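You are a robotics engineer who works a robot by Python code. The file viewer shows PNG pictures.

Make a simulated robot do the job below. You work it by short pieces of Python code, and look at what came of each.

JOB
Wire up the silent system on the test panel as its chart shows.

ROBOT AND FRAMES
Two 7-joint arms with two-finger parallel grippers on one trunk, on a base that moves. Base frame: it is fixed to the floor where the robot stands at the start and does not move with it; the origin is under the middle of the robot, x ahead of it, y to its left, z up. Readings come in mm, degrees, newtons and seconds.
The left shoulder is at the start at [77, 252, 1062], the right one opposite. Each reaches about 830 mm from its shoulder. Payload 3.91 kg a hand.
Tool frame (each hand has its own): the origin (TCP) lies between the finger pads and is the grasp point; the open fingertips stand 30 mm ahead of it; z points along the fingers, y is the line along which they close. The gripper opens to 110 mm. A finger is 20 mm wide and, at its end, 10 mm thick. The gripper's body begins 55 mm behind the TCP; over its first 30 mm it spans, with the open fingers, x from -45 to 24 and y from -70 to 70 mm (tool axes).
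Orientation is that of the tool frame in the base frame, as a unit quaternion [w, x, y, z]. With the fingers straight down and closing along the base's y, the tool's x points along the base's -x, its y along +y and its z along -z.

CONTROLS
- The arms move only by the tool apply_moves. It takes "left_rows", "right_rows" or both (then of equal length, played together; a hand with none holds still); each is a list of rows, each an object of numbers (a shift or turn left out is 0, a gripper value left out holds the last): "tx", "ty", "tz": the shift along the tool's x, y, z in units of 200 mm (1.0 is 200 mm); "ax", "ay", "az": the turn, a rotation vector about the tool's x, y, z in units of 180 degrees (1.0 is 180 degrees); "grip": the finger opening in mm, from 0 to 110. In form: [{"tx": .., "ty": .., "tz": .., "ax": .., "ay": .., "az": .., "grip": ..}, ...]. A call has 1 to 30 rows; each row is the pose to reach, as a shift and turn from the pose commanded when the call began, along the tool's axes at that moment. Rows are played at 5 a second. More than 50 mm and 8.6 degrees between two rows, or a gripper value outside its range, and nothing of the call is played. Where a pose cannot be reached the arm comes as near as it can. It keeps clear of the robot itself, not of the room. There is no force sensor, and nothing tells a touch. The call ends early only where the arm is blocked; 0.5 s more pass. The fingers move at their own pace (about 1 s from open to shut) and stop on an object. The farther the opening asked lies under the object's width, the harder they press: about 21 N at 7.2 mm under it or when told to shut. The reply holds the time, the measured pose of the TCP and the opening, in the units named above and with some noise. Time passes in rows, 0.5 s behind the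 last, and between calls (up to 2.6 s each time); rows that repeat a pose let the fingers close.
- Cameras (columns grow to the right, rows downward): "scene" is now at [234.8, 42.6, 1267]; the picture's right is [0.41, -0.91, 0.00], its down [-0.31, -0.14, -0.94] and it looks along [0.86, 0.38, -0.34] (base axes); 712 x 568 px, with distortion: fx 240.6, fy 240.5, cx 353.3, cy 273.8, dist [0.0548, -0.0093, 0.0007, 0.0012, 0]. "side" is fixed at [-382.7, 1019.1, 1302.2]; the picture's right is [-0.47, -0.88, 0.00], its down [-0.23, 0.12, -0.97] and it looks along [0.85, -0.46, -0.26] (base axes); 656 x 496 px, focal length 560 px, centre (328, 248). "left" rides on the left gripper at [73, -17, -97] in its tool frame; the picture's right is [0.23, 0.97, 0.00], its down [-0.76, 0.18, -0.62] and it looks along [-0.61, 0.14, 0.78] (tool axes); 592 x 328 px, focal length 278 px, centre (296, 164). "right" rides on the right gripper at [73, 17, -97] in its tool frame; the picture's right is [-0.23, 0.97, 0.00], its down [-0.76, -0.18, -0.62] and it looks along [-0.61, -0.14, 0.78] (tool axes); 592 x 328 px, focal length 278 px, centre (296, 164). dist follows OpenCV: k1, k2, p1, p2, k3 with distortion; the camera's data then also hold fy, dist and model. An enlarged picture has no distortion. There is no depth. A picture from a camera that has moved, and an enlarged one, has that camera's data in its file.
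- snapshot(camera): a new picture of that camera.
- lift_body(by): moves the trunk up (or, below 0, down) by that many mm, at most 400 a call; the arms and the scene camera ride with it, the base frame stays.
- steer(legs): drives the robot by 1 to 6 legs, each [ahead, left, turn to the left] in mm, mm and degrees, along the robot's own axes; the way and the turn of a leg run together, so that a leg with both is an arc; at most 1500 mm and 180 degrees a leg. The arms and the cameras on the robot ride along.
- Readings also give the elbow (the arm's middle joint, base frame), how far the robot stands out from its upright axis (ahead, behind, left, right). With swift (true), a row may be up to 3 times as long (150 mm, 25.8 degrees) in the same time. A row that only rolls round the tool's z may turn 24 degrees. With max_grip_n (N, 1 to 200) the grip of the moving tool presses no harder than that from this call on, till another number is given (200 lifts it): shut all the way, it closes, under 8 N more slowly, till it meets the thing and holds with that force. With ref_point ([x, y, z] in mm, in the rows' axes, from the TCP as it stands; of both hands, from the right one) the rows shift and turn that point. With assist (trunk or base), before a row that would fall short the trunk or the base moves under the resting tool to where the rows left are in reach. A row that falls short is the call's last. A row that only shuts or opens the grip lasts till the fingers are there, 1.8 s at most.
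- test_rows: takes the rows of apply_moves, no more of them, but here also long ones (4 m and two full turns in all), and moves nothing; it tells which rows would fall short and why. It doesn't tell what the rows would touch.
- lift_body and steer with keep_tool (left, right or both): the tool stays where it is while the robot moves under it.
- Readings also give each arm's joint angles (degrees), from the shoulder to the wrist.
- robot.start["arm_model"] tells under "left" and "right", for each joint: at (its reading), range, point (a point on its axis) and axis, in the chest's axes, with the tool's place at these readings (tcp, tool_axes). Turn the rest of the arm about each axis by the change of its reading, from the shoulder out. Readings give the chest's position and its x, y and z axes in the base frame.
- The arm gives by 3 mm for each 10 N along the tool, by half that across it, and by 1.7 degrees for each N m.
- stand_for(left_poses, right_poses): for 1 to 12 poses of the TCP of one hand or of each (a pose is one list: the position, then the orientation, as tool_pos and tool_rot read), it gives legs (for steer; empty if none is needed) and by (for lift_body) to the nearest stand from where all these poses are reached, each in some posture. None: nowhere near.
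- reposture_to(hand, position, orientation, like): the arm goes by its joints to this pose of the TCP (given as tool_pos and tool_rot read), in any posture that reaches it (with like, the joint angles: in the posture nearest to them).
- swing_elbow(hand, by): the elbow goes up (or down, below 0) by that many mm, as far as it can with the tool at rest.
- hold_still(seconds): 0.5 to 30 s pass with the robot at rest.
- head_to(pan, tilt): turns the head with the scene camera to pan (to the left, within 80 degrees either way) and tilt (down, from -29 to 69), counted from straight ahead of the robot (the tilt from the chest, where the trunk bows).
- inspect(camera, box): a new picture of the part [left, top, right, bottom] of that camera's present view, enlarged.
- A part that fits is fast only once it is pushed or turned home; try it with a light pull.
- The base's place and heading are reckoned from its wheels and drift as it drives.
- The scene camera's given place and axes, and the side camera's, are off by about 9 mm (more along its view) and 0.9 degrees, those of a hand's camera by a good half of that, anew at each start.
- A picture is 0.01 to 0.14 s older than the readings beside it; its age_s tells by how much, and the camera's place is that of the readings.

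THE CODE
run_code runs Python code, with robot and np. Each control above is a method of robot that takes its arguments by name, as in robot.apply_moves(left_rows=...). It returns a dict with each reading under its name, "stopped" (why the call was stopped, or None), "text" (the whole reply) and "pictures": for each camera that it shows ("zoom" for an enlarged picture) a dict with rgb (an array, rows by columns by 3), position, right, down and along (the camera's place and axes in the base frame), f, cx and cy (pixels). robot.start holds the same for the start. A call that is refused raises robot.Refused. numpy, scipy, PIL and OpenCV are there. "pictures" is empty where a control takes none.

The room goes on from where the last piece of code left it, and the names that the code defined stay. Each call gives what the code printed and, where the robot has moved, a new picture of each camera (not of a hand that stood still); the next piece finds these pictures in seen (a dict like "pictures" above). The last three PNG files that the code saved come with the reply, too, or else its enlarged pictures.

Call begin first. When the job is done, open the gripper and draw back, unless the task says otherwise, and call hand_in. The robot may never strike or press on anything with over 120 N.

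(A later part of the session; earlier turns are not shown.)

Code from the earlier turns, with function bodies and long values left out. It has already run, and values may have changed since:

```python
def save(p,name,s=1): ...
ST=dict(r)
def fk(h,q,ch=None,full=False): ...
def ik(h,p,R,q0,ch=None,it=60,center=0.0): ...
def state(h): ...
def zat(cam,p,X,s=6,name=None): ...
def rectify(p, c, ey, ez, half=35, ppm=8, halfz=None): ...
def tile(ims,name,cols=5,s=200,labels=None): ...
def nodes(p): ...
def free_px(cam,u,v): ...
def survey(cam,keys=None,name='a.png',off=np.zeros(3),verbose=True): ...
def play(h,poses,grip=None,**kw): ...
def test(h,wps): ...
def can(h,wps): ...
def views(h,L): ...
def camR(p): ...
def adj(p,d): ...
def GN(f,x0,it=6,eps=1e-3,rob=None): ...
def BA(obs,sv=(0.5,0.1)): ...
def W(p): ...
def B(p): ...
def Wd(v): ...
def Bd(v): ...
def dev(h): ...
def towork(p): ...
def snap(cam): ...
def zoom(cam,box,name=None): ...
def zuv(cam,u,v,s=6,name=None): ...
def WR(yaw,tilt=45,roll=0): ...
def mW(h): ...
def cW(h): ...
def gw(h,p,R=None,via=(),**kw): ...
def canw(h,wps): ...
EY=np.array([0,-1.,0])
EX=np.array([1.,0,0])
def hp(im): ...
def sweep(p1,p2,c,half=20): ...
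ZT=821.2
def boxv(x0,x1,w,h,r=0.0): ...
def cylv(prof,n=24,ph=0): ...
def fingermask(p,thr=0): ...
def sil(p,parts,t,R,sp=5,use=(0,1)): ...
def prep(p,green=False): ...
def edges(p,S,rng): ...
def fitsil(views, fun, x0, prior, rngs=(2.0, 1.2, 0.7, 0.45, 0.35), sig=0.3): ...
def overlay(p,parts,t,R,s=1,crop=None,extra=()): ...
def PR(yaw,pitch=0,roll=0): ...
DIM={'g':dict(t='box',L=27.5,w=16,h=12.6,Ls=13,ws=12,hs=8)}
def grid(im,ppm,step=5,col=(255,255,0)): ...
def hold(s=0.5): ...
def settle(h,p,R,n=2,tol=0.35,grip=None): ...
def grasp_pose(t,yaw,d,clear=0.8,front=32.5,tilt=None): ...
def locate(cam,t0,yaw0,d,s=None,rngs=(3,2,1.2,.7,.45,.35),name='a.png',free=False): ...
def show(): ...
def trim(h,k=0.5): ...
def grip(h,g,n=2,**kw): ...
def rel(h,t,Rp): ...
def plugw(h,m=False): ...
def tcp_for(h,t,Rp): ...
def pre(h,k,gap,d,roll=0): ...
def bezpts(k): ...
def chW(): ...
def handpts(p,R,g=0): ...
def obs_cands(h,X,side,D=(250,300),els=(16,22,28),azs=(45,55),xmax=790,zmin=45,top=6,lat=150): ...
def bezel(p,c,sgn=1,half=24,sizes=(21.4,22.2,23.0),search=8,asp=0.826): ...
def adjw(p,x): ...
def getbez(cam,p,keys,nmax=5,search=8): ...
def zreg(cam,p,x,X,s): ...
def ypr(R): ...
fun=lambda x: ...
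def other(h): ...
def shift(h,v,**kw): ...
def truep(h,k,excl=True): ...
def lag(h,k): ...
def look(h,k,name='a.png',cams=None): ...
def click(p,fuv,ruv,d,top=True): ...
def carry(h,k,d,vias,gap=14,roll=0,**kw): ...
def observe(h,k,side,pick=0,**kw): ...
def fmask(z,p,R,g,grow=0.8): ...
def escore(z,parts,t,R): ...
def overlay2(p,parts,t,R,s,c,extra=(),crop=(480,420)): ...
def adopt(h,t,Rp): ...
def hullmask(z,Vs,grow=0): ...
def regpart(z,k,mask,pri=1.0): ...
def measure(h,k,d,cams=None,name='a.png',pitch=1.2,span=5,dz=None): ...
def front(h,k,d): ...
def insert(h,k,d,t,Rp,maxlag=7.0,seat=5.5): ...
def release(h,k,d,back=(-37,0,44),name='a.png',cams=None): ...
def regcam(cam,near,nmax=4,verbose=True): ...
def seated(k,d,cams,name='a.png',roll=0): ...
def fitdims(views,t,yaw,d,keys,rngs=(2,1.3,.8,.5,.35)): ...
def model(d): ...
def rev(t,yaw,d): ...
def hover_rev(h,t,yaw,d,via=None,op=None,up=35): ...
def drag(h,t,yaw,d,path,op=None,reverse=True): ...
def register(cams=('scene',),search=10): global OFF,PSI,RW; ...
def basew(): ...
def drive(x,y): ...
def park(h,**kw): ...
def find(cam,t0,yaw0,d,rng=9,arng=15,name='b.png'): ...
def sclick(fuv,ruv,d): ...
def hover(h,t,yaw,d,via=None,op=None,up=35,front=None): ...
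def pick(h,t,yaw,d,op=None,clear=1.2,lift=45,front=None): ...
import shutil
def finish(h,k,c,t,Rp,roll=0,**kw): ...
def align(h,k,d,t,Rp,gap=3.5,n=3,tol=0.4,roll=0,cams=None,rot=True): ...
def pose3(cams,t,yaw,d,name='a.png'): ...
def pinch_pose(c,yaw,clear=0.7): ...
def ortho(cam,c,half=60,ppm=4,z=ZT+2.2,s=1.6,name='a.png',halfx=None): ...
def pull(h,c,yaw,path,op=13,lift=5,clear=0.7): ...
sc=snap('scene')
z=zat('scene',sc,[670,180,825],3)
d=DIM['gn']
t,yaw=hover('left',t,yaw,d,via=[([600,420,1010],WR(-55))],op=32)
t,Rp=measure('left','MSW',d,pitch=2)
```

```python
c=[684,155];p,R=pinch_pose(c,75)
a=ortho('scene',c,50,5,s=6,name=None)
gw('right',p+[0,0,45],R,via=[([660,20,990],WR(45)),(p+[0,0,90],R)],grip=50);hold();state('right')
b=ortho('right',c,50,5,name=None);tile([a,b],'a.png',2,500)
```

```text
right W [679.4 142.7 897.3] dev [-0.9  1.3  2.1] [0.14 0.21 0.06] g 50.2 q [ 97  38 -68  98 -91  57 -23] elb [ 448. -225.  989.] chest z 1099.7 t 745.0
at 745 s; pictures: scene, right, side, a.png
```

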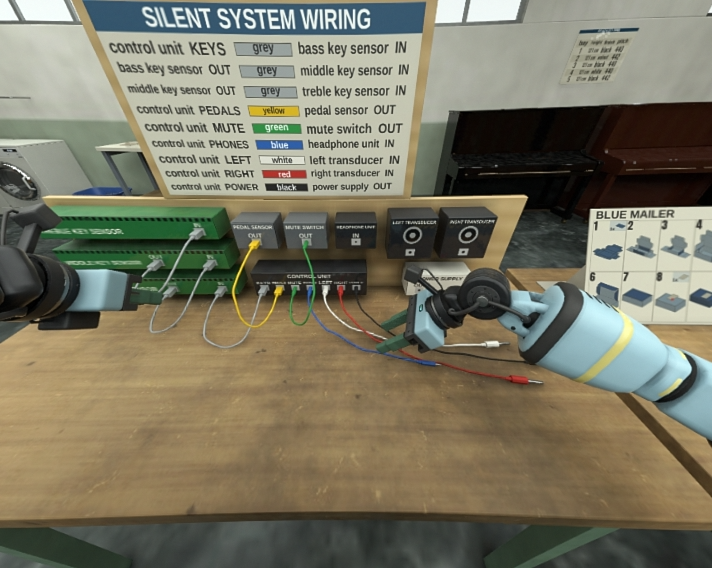

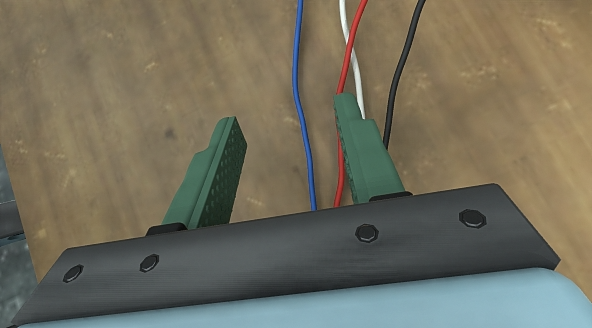

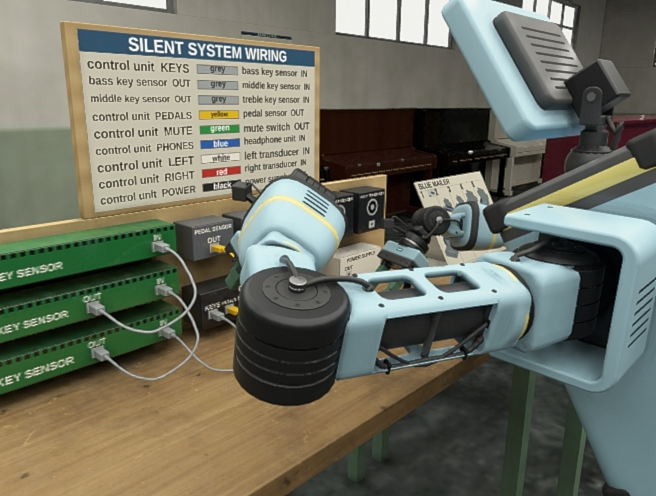

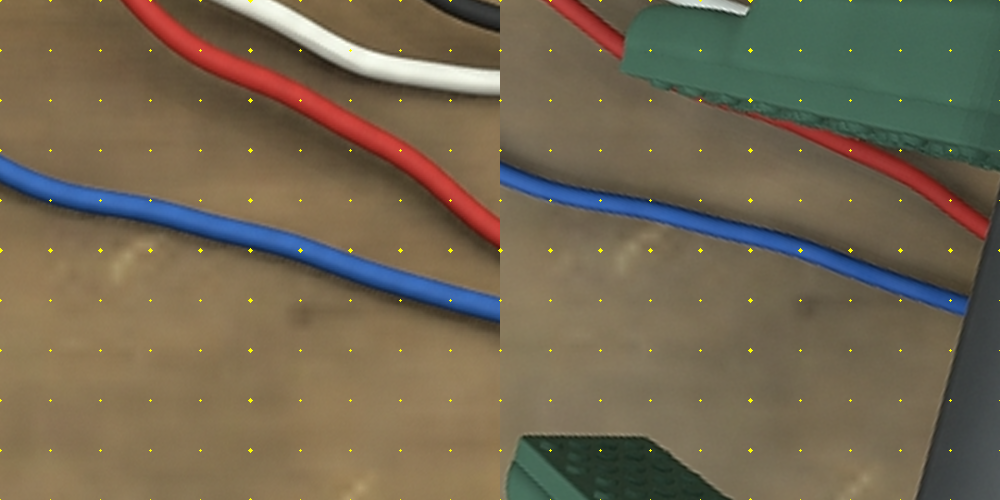

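```python
trim('right',0.7)
pull('right',[691,175],78,[[655,212,76]],op=14)
park('right')
```

```text
down [-0.6 -2.7 -0.7]
held 2.5
right W [652.7 196.7 910.5] dev [ 1.1 -1.6 -0.2] [ 0.09 -0.36 -0.21] g 18.3 q [ 99  33 -70 103 -98  57 -12] elb [ 466. -197.  988.] chest z 1098.8 t 754.0
at 757 s; pictures: scene, right, side, b.png
```

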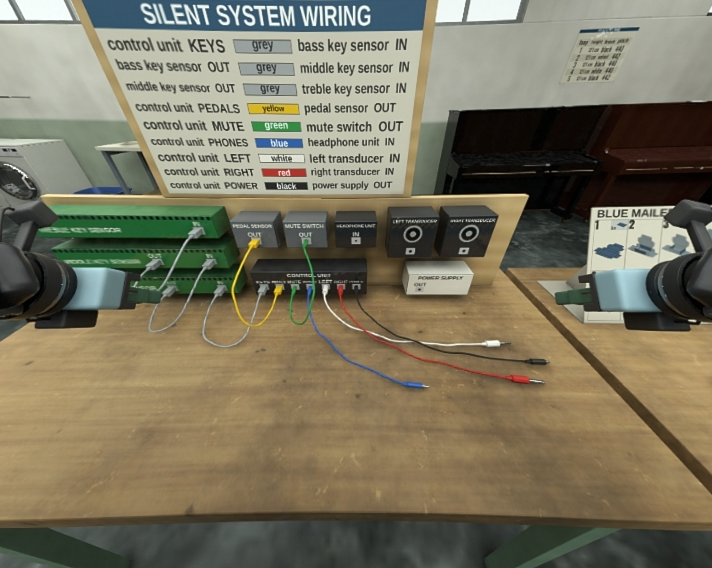

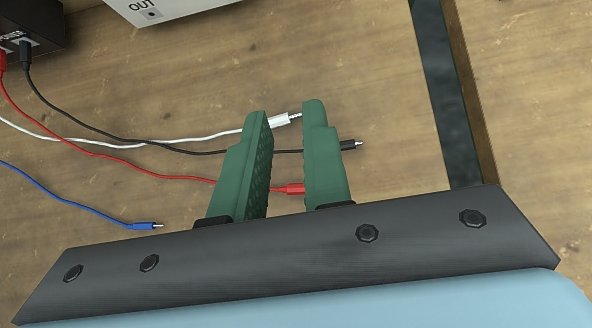

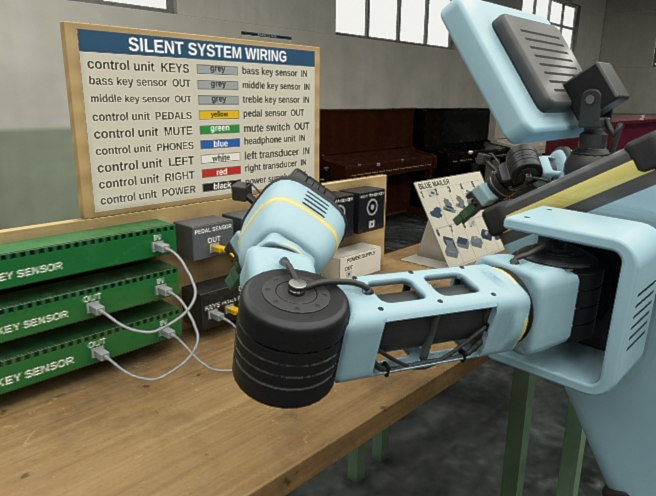

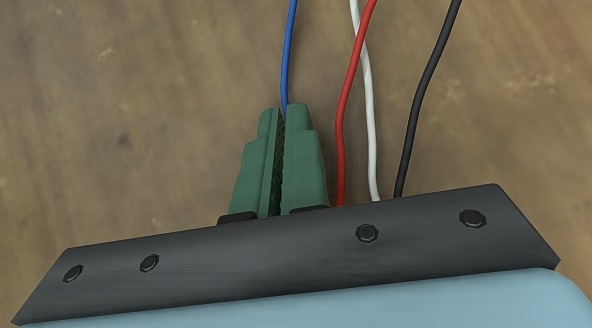

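```python
d=DIM['b'];t,yaw=sclick((422,385),(408,384),d);print(t,yaw);t,yaw=find('scene',t,yaw,d,name=None)
t,yaw=hover('left',t,yaw,d,via=[([610,330,1010],WR(-55))],op=32);shutil.move('a.png','b.png')
pick('left',t,yaw,d,op=23,clear=0.8,lift=20)
carry('left','HP',d,[[640,135,885,-80],[695,175,955,-45],[760,205,1000,-12]])
observe('right','HP',1,D=(280,330,380),els=(12,16,20,24),azs=(48,55,62),zmin=80)
hold();t,Rp=measure('left','HP',d,pitch=2)
```

```text
[611.34  87.82 825.7 ] -93.72356122663675
found [609.6  88.  825.7 -96.2] 84 0.04
left W [614.3 122.1 884.2] dev [ 0.5 -0.4 -0.5] [0.14 0.13 0.12] g 32.5 q [107  18 -84  91 -81  52 -31] elb [ 504.  537. 1014.] chest z 1097.0 t 761.8
plug [609.1  88.2 825.7 -95.5  -0.    0. ] (135, 0.2056268224280068)
down dev [1.  1.5 0.2]
left W [611.8 124.8 870.4] dev [-0.7  1.9  0.1] [-0.07  0.02 -0.11] g 8.6 q [106  18 -84  91 -82  51 -31] elb [ 502.  540. 1004.] chest z 1097.0 t 765.5
left W [ 804.   214.8 1035.8] dev [0.  0.2 0.4] [-0.03  0.04 -0.15] g 8.6 q [ 125    8  -84   74 -128   79   67] elb [ 519.  483. 1126.] chest z 1104.0 t 771.9
26.5 [741.76  14.27 992.58] [  84.   49.  -48.  114. -138.   51.   65.] (330, 12, 62, 12, 62, 30, 133, 74)
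25.0 [ 718.8   -28.91 1002.97] [  82.   59.  -45.  118. -131.   48.   63.] (380, 12, 62, 12, 62, 30, 133, 74)
25.0 [ 717.28  -22.05 1009.52] [  77.   59.  -41.  117. -126.   38.   53.] (380, 12, 62, 22, 69, 30, 172, 59)
right W [741.2  14.2 992.8] dev [-0.6 -0.   0.2] [ 0.   -0.36  0.25] g 0.1 q [  91   53  -58  114 -138   46   71] elb [ 387. -291. 1003.] chest z 1104.0 t 773.8
front [-26.76   0.38   0.53] ypr [ 2.  -0.6  0.1] TIP [-12.77   0.86   0.38] | start [-27.97   0.79   0.99] 109 0.07 [([0.0, -0.0, -0.1], 88), ([0.0, 0.0, -0.0], 88)]
at 774 s; pictures: scene, right, left, side, b.png, a.png
```

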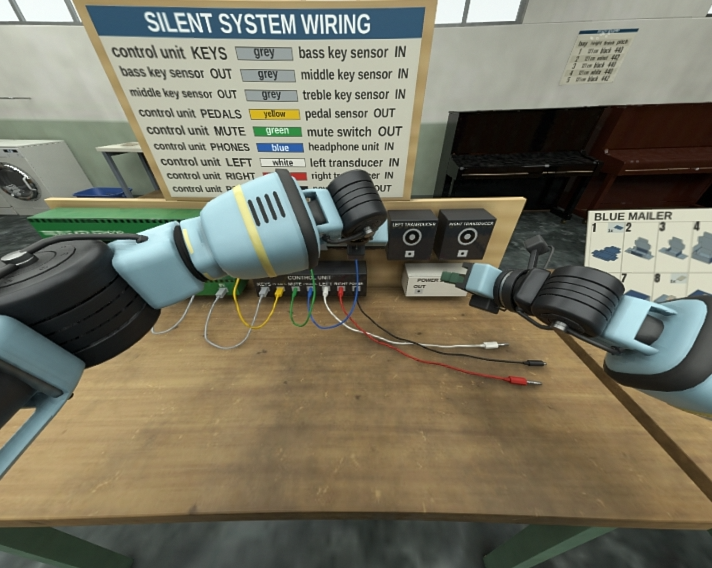

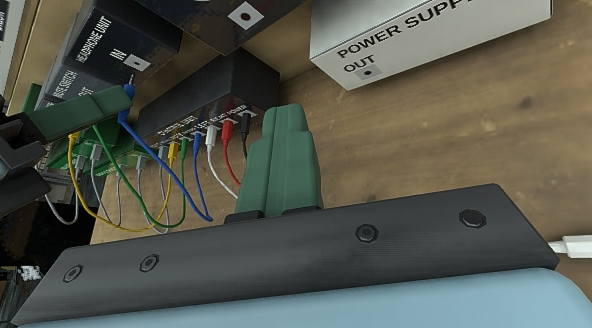

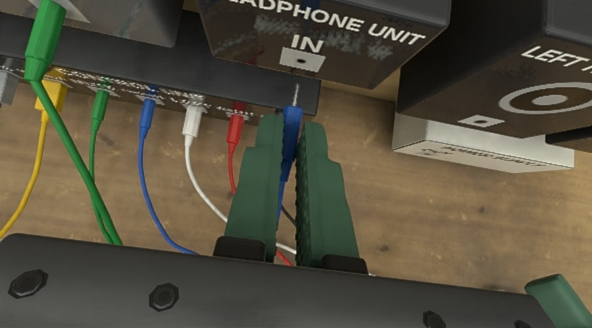

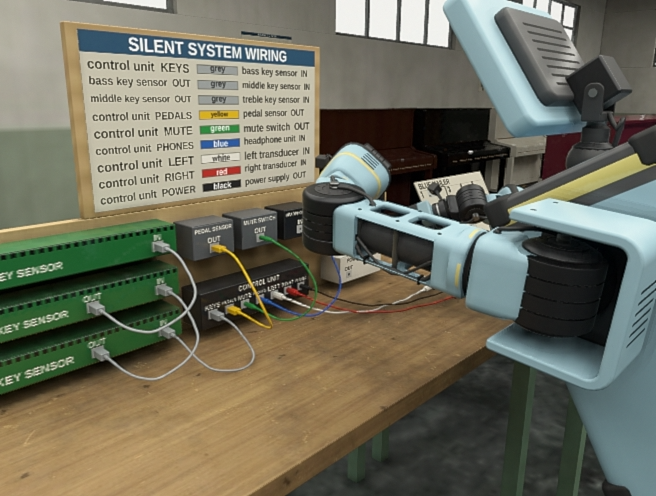

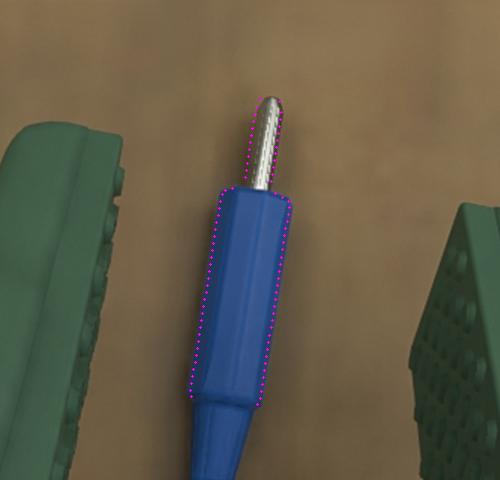

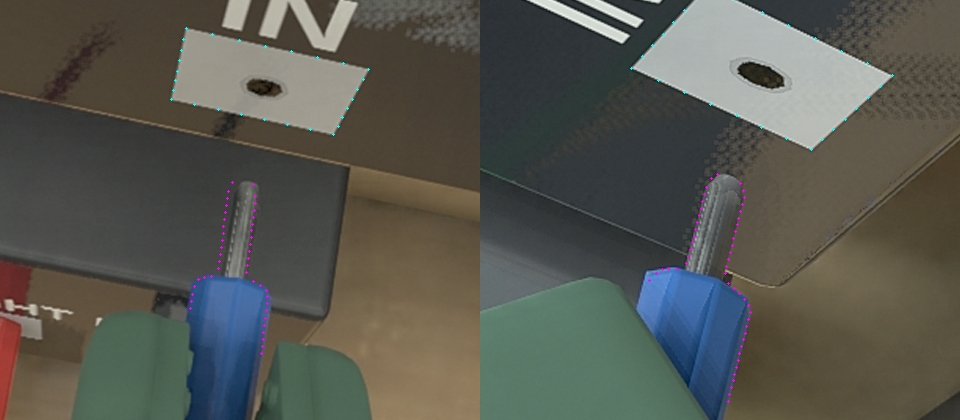

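```python
_fitsil=fitsil
YAWP=[None]
def fitsil(views,fun,x0,prior,**kw):
    prior=list(prior)
    if YAWP[0] is not None and len(prior)==6 and prior[3]==.3 and prior[5]==.2: prior[3]=YAWP[0]
    return _fitsil(views,fun,x0,prior,**kw)
YAWP[0]=0.04
t,Rp=measure('left','HP',d,pitch=1)
```

```text
front [-26.8    0.36   0.54] ypr [-0.1 -0.2  0.2] TIP [-12.8    0.33   0.48] | start [-27.96   0.79   0.97] 119 0.12 [([0.1, -0.0, -0.2], 88), ([0.0, 0.0, -0.0], 88)]
at 774 s; pictures: a.png
```

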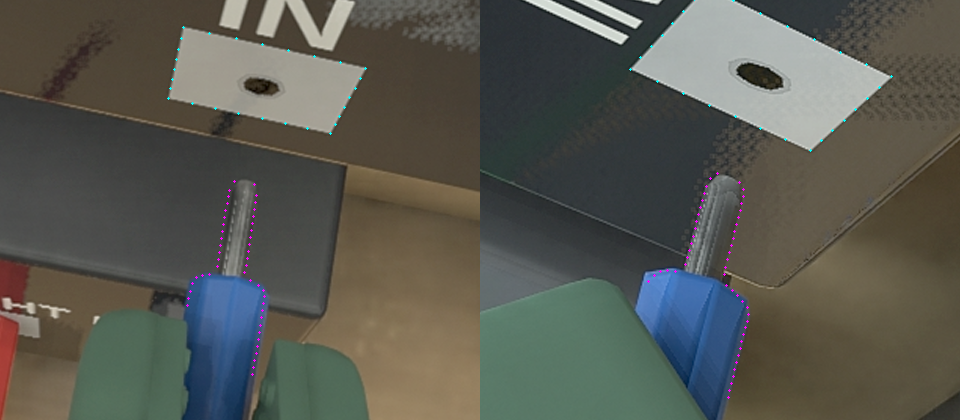

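```python
if finish('left','HP','b',t,Rp): park('right');shift('left',[-100,0,0]);park('left')
```

```text
front [-17.69   0.24   0.18] ypr [-0.1  0.3  0.2] TIP [-3.69  0.21  0.27] | start [-17.74   0.33   0.16] 110 0.08 [([0.0, -0.0, -0.1], 81), ([-0.0, -0.0, -0.0], 80)]
enter: front [-11.4   0.2   0.2] depth 2.6 lag [0.4 0.1 0.2]
  front [-9.6  0.2  0.3] lag [-1.6  0.1  0.5] dev [-1.5  0.4 -1.3] g 8.6
  front [-5.8  0.2  0.2] lag [-1.8  0.1  0.5] dev [-1.3  1.4  0.6] g 8.6
  front [-4.5  0.1  0.3] lag [-3.4  0.   0.6] dev [-4.8  1.   0.2] g 8.6
  front [-1.4 -0.1  0.6] lag [-3.3 -0.2  0.9] dev [-2.   1.5  0.1] g 8.6
  front [ 0.4 -0.2  6.9] lag [-3.4 -0.3  7.2] dev [-4.1  1.1  0.7] g 8.6
  front [ 0.4 -0.2  6.7] lag [-4.8 -0.4  7.1] dev [-5.5  1.   0.8] g 8.6
  front [ 0.4 -0.3  0.3] lag [-6.3 -0.4  0.8] dev [-6.8  0.9  0.7] g 8.7
pull: moved -0.02 with lag 1.0
HP seated: front [ 0.27 -0.01  0.11] [ 0.3  0.1 13.9] 207 0.1
at 792 s; pictures: scene, right, left, side, b.png, a.png
```

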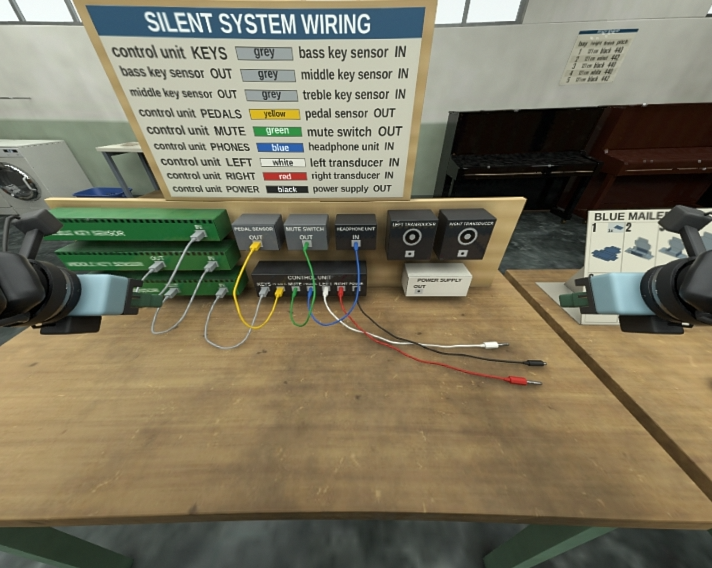

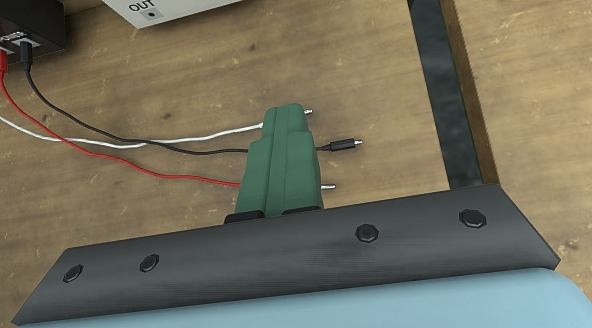

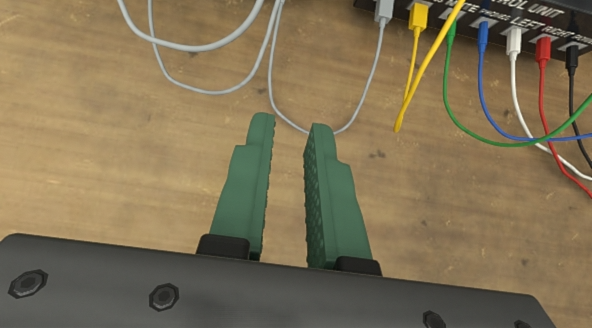

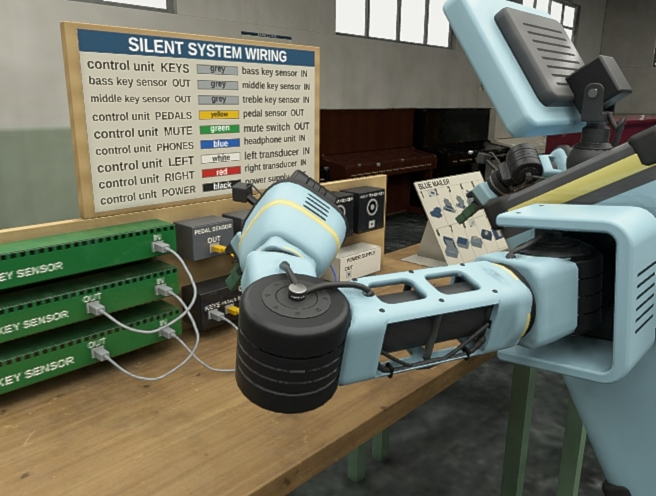

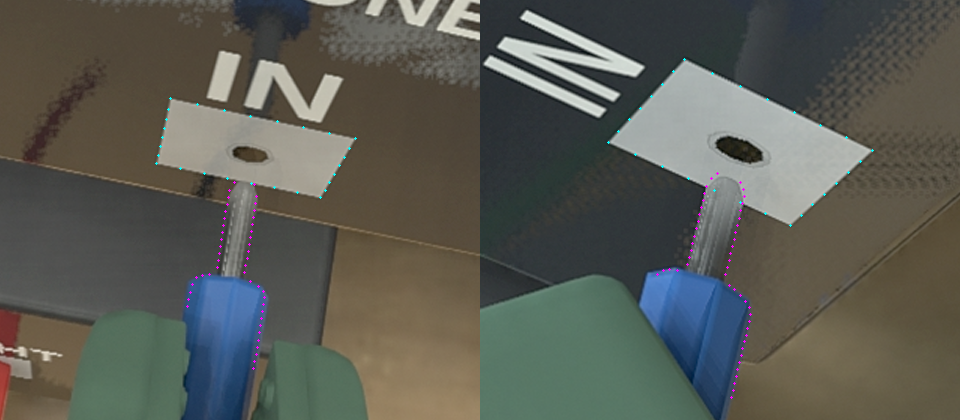

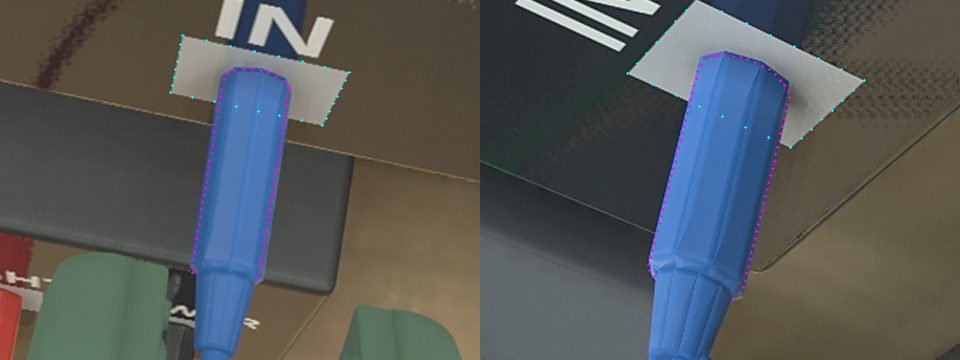

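```python
FE={}
for c,f,rr in(('w',(498,345),(484,345)),('k',(544,363),(529,362)),('r',(528,381),(509,380))):
    t,yaw=sclick(f,rr,DIM[c]);FE[c]=find('scene',t,yaw,DIM[c],name=None)
cp_,cR_=chW();b,_=basew()
for bx,by in((112,211),(112,300),(112,380),(40,211),(40,300)):
    ch=(cp_+[bx-b[0],by-b[1],0],cR_);o=[]
    for c in 'wrk':
        p,R=grasp_pose(*FE[c],DIM[c],front=35);q,ep,er=ik('right',p,R,[125,31,-109,81,-115,108,138],ch,center=0.1,it=80)
        o.append((c,q.round(0).astype(int).tolist(),round(ep),int(fk('right',q,ch,True)[2][3][2])))
    print(bx,by,o)
```

```text
found [ 712.2 -106.   827.7  -85. ] 98 0.18
found [ 666.6 -177.1  826.7  -90.4] 72 0.15
found [ 623.9 -117.4  827.7  -96.9] 133 0.16
112 211 [('w', [121, 25, -110, 80, -114, 105, 140], 0, 1086), ('r', [123, 31, -113, 95, -104, 111, 160], 0, 1098), ('k', [119, 38, -107, 91, -117, 109, 143], 0, 1080)]
112 300 [('w', [118, 37, -106, 83, -123, 104, 132], 0, 1075), ('r', [118, 45, -106, 97, -116, 112, 149], 0, 1076), ('k', [115, 49, -101, 90, -127, 106, 132], 0, 1065)]
112 380 [('w', [115, 46, -101, 82, -129, 100, 123], 0, 1064), ('r', [113, 55, -99, 96, -125, 110, 137], 0, 1062), ('k', [111, 57, -95, 86, -133, 101, 122], 0, 1057)]
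40 211 [('w', [118, 14, -109, 53, -117, 99, 126], 0, 1070), ('r', [121, 24, -112, 75, -107, 108, 147], 0, 1088), ('k', [119, 28, -108, 69, -118, 102, 132], 0, 1077)]
40 300 [('w', [117, 25, -107, 57, -121, 96, 121], 0, 1069), ('r', [119, 35, -108, 77, -116, 106, 139], 0, 1078), ('k', [117, 38, -105, 68, -124, 99, 124], 0, 1069)]
at 792 s; pictures: 3062_zoom.png, 3065_zoom.png, 3068_zoom.png
```

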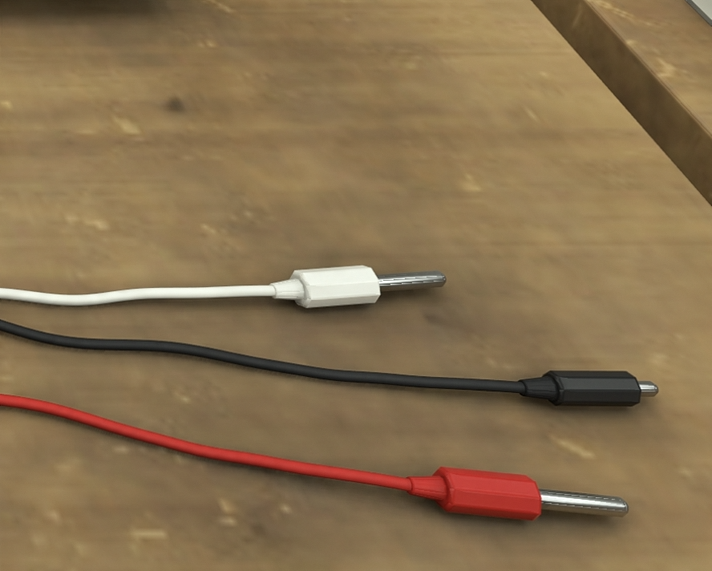

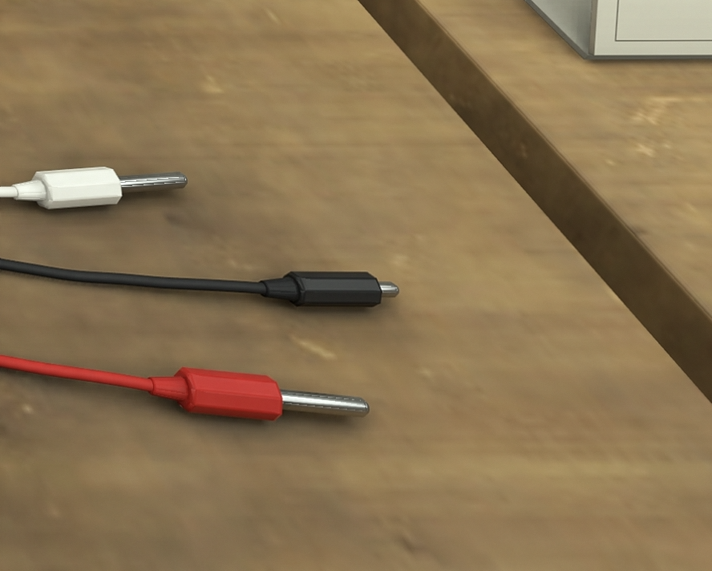

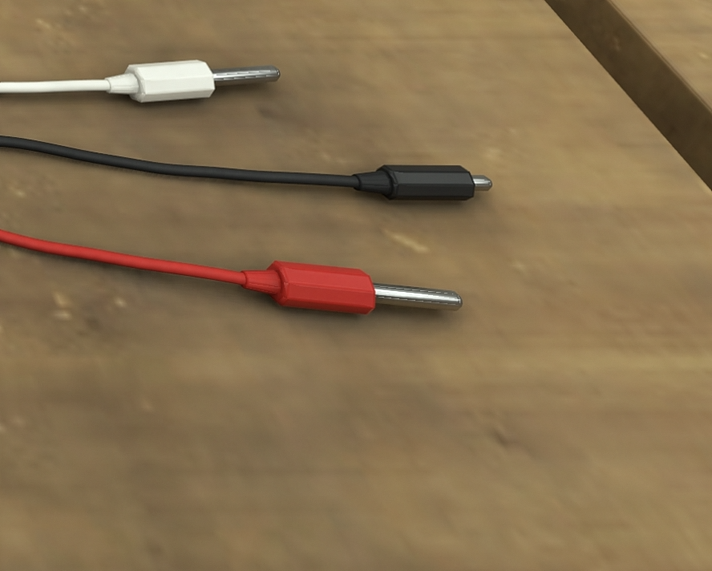

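```python
drive(60,255);register()
d=DIM['w'];t,yaw=find('scene',*FE['w'],d,name=None)
t,yaw=hover('right',t,yaw,d,via=[([660,-80,990],WR(-40))],op=35)
```

```text
None []
(array([ 62.17, 254.75]), np.float64(0.1810559899490194))
register ['LT', 'RT', 'PSU'] [-0.15 -0.85 -0.03 -0.  ] sd [0.56 0.06 0.1  0.02] rms 0.07
found [ 712.3 -106.2  827.7  -85.1] 79 0.19
right W [710.4 -70.5 884.8] dev [ 0.6  0.4 -0.2] [-0.06 -0.11  0.1 ] g 35.3 q [ 118   25 -101   66 -123  105  124] elb [ 449. -110. 1078.] chest z 1103.3 t 798.9
plug [ 712.1 -106.8  827.7  -87.6   -0.     0. ] (134, 0.12133305078100365)
at 799 s; pictures: scene, right, left, side, a.png
```

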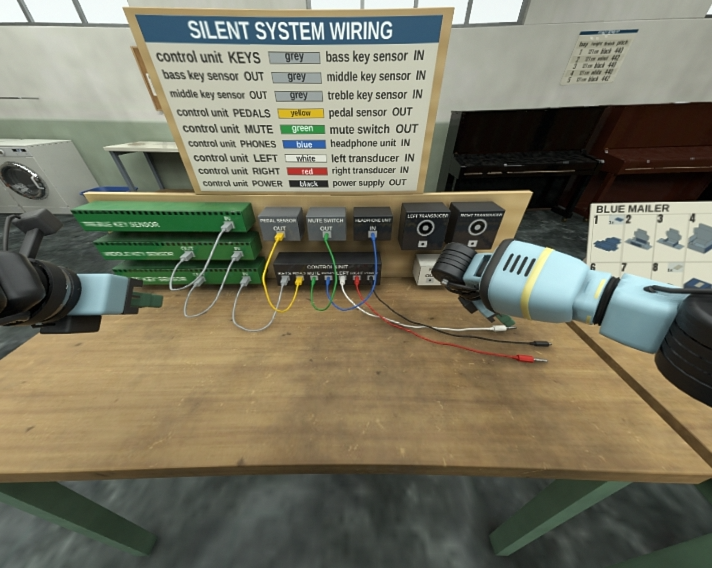

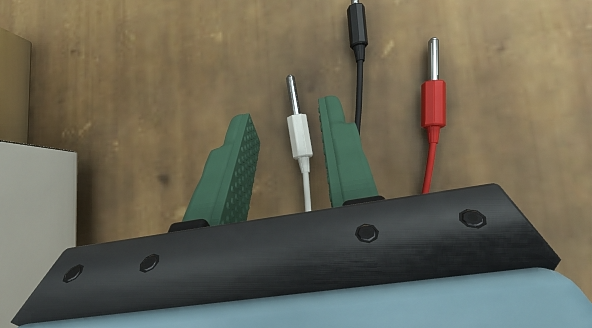

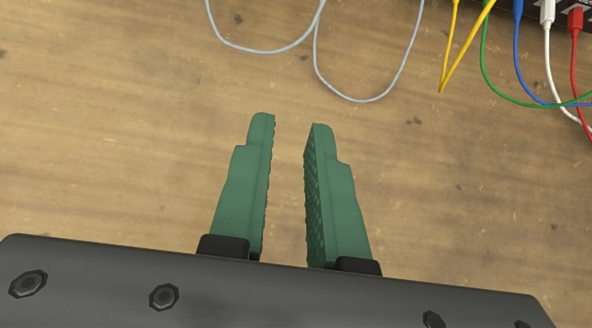

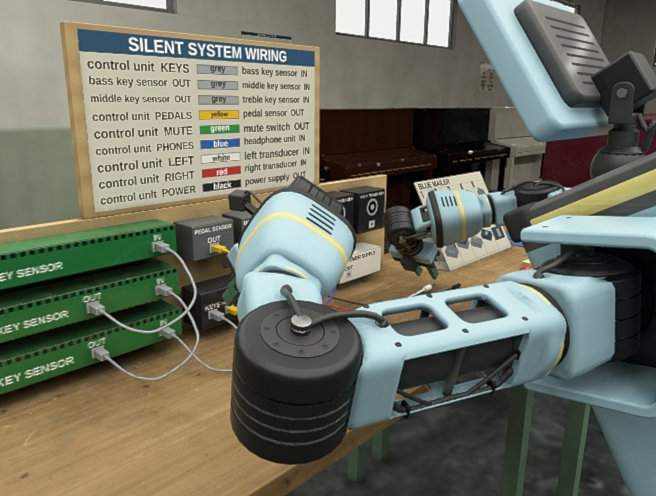

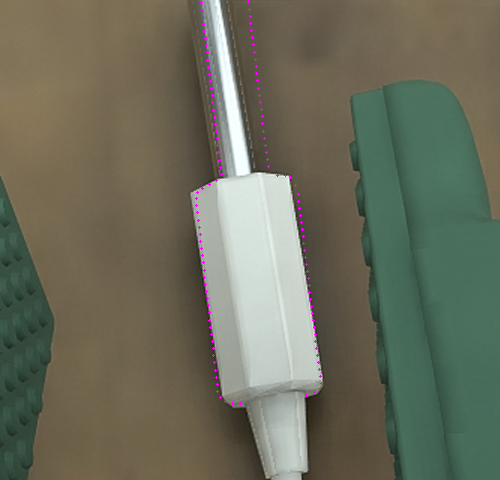

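```python
t=np.array([713,-106.7,827.7]);yaw=-85.2
pick('right',t,yaw,d,op=26,lift=25)
carry('right','LT',d,[[730,-60,895,-65],[755,20,950,-30]])
observe('left','LT',-1,D=(330,380,430),els=(16,20,24),azs=(42,48,55),zmin=60,xmax=700)
hold();t,Rp=measure('right','LT',d,pitch=2)
```

```text
down dev [-0.3 -1.   0. ]
right W [709.2 -72.9 875.9] dev [-0.9 -1.   0.2] [0.39 0.21 0.04] g 11.9 q [ 118   25 -101   66 -124  105  124] elb [ 450. -111. 1070.] chest z 1103.3 t 803.1
right W [ 788.6   79.  1002. ] dev [ 0.1 -0.2 -0.6] [ 0.03  0.08 -0.11] g 11.9 q [ 127   31  -94   82 -121   64   60] elb [ 433. -139. 1130.] chest z 1103.3 t 808.1
16.9 [ 646.35  341.   1038.46] [ 106.   38.  -66.  119. -141.   72.   90.] (430, 20, 55, -5, 55, -30, 425, 59)
16.7 [ 641.03  348.6  1009.91] [ 100.   39.  -64.  121. -145.   71.   89.] (430, 16, 55, -5, 55, -30, 449, 49)
15.2 [ 653.21  296.78 1031.65] [ 122.   25.  -84.  112. -142.   84.   97.] (380, 24, 48, 2, 55, -15, 480, 55)
left W [ 647.5  339.2 1039.3] dev [ 1.1 -1.8  0.8] [ 0.05 -0.01 -0.2 ] g 0.3 q [ 110   38  -71  119 -140   69   92] elb [ 409.  695. 1052.] chest z 1103.2 t 810.4
front [-47.25  -1.16  -0.67] ypr [-0.1 -0.2  0.1] TIP [-17.55  -1.24  -0.77] | start [-44.83  -1.1   -0.54] 176 0.01 [([0.0, -0.0, -0.0], 88), ([-0.0, 0.1, 0.0], 88)]
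at 811 s; pictures: scene, right, left, side, a.png
```

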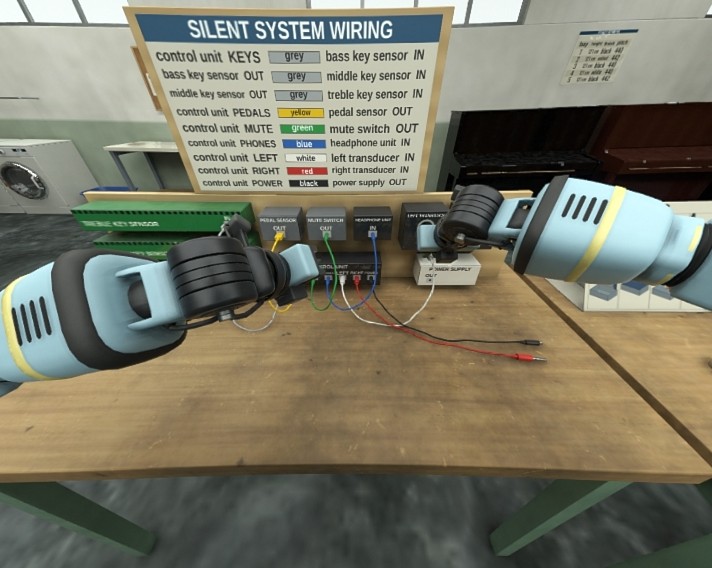

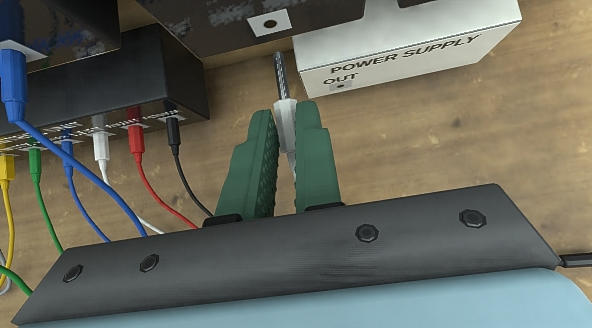

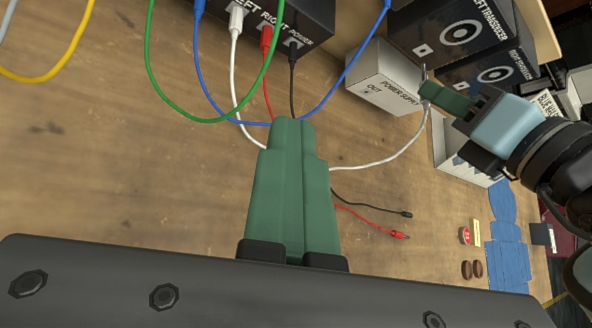

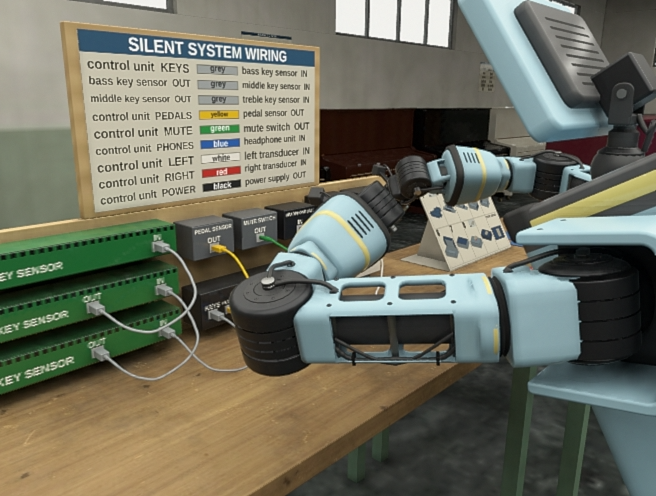

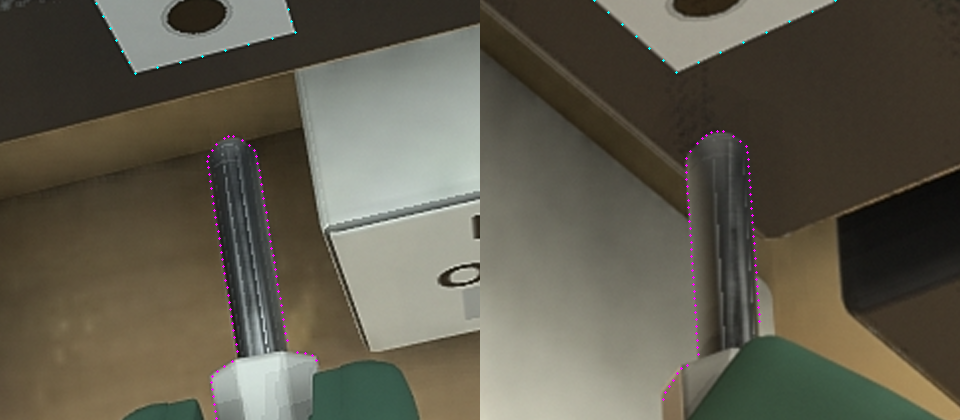

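```python
if finish('right','LT','w',t,Rp): park('left');shift('right',[-100,0,0]);park('right')
```

```text
front [-32.91  -0.09  -0.12] ypr [-0.2  0.3  0. ] TIP [-3.21 -0.18  0.01] | start [-32.95  -0.09  -0.01] 196 0.0 [([-0.1, -0.1, 0.1], 78), ([-0.1, 0.0, -0.2], 76)]
enter: front [-27.9   0.3  -0.2] depth 1.8 lag [-0.5  0.2  0. ]
  front [-23.5  -0.   -0. ] lag [-0.  -0.2  0.2] dev [-0.3  0.7  1.5] g 11.9
  front [-19.7   0.2  -0.1] lag [-0.3  0.1  0.2] dev [-1.1 -0.9  0.6] g 11.9
  front [-16.4   0.    0.1] lag [-1.  -0.3  0.3] dev [-1.6  0.5  0.6] g 11.9
  front [-13.4  -0.    0.6] lag [-2.  -0.3  0.8] dev [-2.1 -0.9 -0.2] g 11.9
  front [-10.7   0.1   0.1] lag [-3.3 -0.2  0.4] dev [-2.8 -1.   1.3] g 11.9
  front [-6.9  0.1  0.2] lag [-3.5 -0.1  0.5] dev [-3.   0.3  0.1] g 11.9
  front [-3.7  0.1  0.2] lag [-3.2 -0.1  0.5] dev [-4.1  0.5  1.4] g 11.9
  front [-1.3  0.   0.8] lag [-3.7 -0.3  1.3] dev [-4.3 -0.   0.9] g 11.9
  front [ 0.1 -0.   0.9] lag [-4.2 -0.3  1.3] dev [-3.8 -0.2  0.7] g 11.9
  front [ 0.1 -0.   0.9] lag [-5.6 -0.3  1.4] dev [-5.3 -0.2  0.8] g 11.9
pull: moved 0.02 with lag 1.0
LT seated: front [-0.01  0.15  0.2 ] [-0.1  0.3  1.7] 229 0.09
at 832 s; pictures: scene, right, left, side, b.png, a.png
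```

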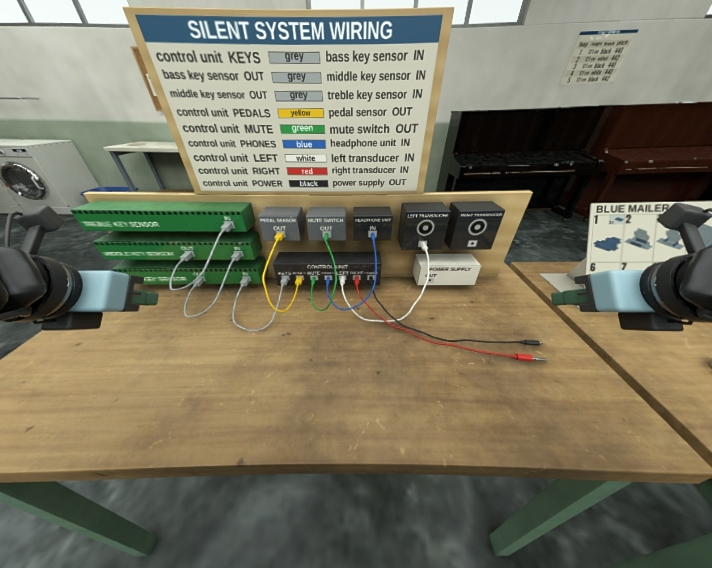

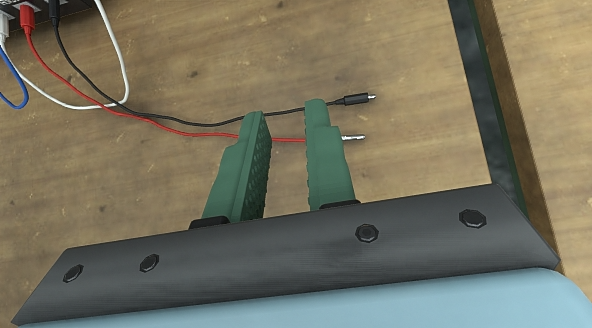

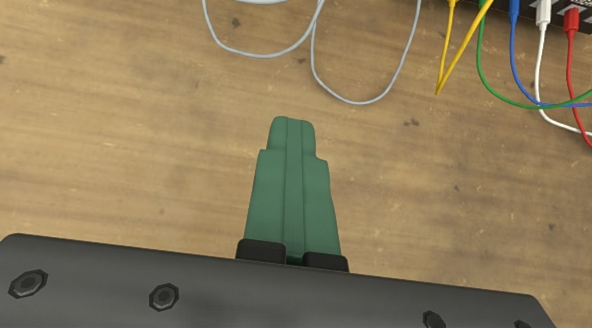

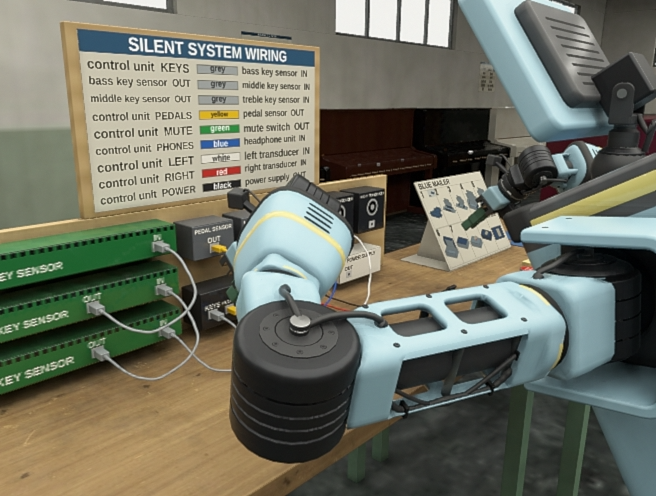

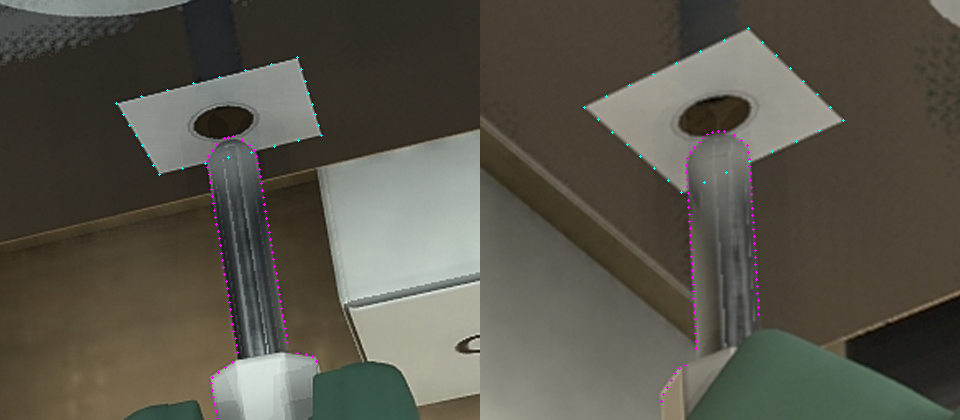

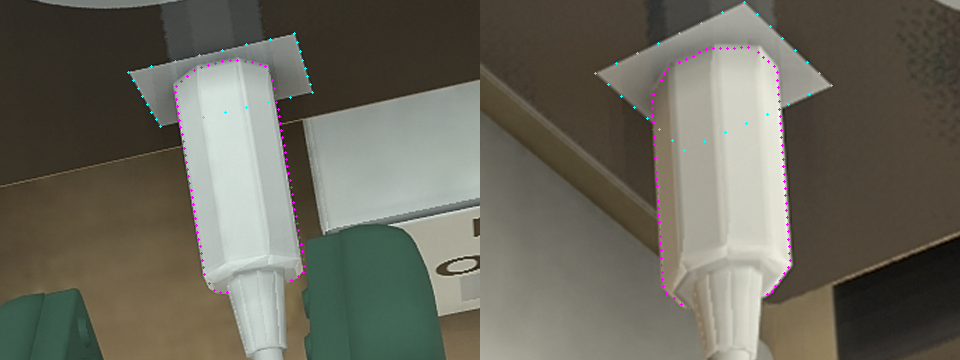

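```python
d=DIM['r'];t,yaw=sclick((532,358),(515,356),d);t,yaw=find('scene',t,-97,d,name=None)
t,yaw=hover('right',t,yaw,d,via=[([620,-90,980],WR(-45))],op=35);shutil.move('a.png','b.png')
pick('right',t,yaw,d,op=26,lift=25)
carry('right','RT',d,[[670,-100,900,-70],[740,-70,955,-30]])
observe('left','RT',-1,D=(330,380,430),els=(16,20,24),azs=(42,48,55),zmin=60,xmax=700)
hold();t,Rp=measure('right','RT',d,pitch=2)
```

```text
found [ 626.4 -116.3  827.7  -97.1] 120 0.03
right W [629.7 -82.8 885.8] dev [-0.5 -0.6  0.3] [-0.1  -0.01 -0.  ] g 35.2 q [ 123   33 -107   84 -111  113  145] elb [ 431. -154. 1098.] chest z 1103.1 t 835.6
plug [ 626.6 -116.7  827.7  -97.9   -0.    -0. ] (182, 0.19463779908908407)
down dev [-1.6 -0.2  1.1]
right W [632.7 -84.4 876.6] dev [ 1.3 -2.4  0.9] [ 0.45 -0.07  0.41] g 12.0 q [ 126   32 -114   82 -106  108  146] elb [ 434. -145. 1113.] chest z 1105.0 t 839.1
right W [ 788.4  -50.8 1003.7] dev [ 0.  -0.   0.2] [0.03 0.   0.15] g 12.0 q [ 138   44 -111   82 -108   49   49] elb [ 389. -203. 1164.] chest z 1104.6 t 844.7
15.2 [ 653.21  166.74 1031.64] [ 128.    3.  -92.   93. -138.   82.  105.] (380, 24, 48, 2, 55, -15, 480, 55)
15.0 [631.15 159.56 986.04] [ 126.   -3. -100.   95. -147.   91.  119.] (380, 16, 42, 8, 62, -15, 517, 60)
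14.8 [ 655.02  227.13 1051.97] [ 125.   16.  -84.  104. -138.   79.   93.] (430, 24, 55, -5, 55, -15, 480, 55)
left W [ 652.6  167.7 1033.5] dev [-0.6  1.   1.9] [-0.02 -0.13 -0.11] g 0.3 q [ 118    2  -79   94 -148   89   95] elb [ 468.  493. 1082.] chest z 1102.9 t 848.0
front [-45.11  -0.59  -0.69] ypr [ 0.2  0.3 -0. ] TIP [-15.41  -0.5   -0.52] | start [-44.37  -0.42   0.55] 169 0.0 [([0.0, 0.0, -0.1], 88), ([-0.0, 0.0, 0.0], 87)]
at 848 s; pictures: scene, right, left, side, b.png, a.png
```

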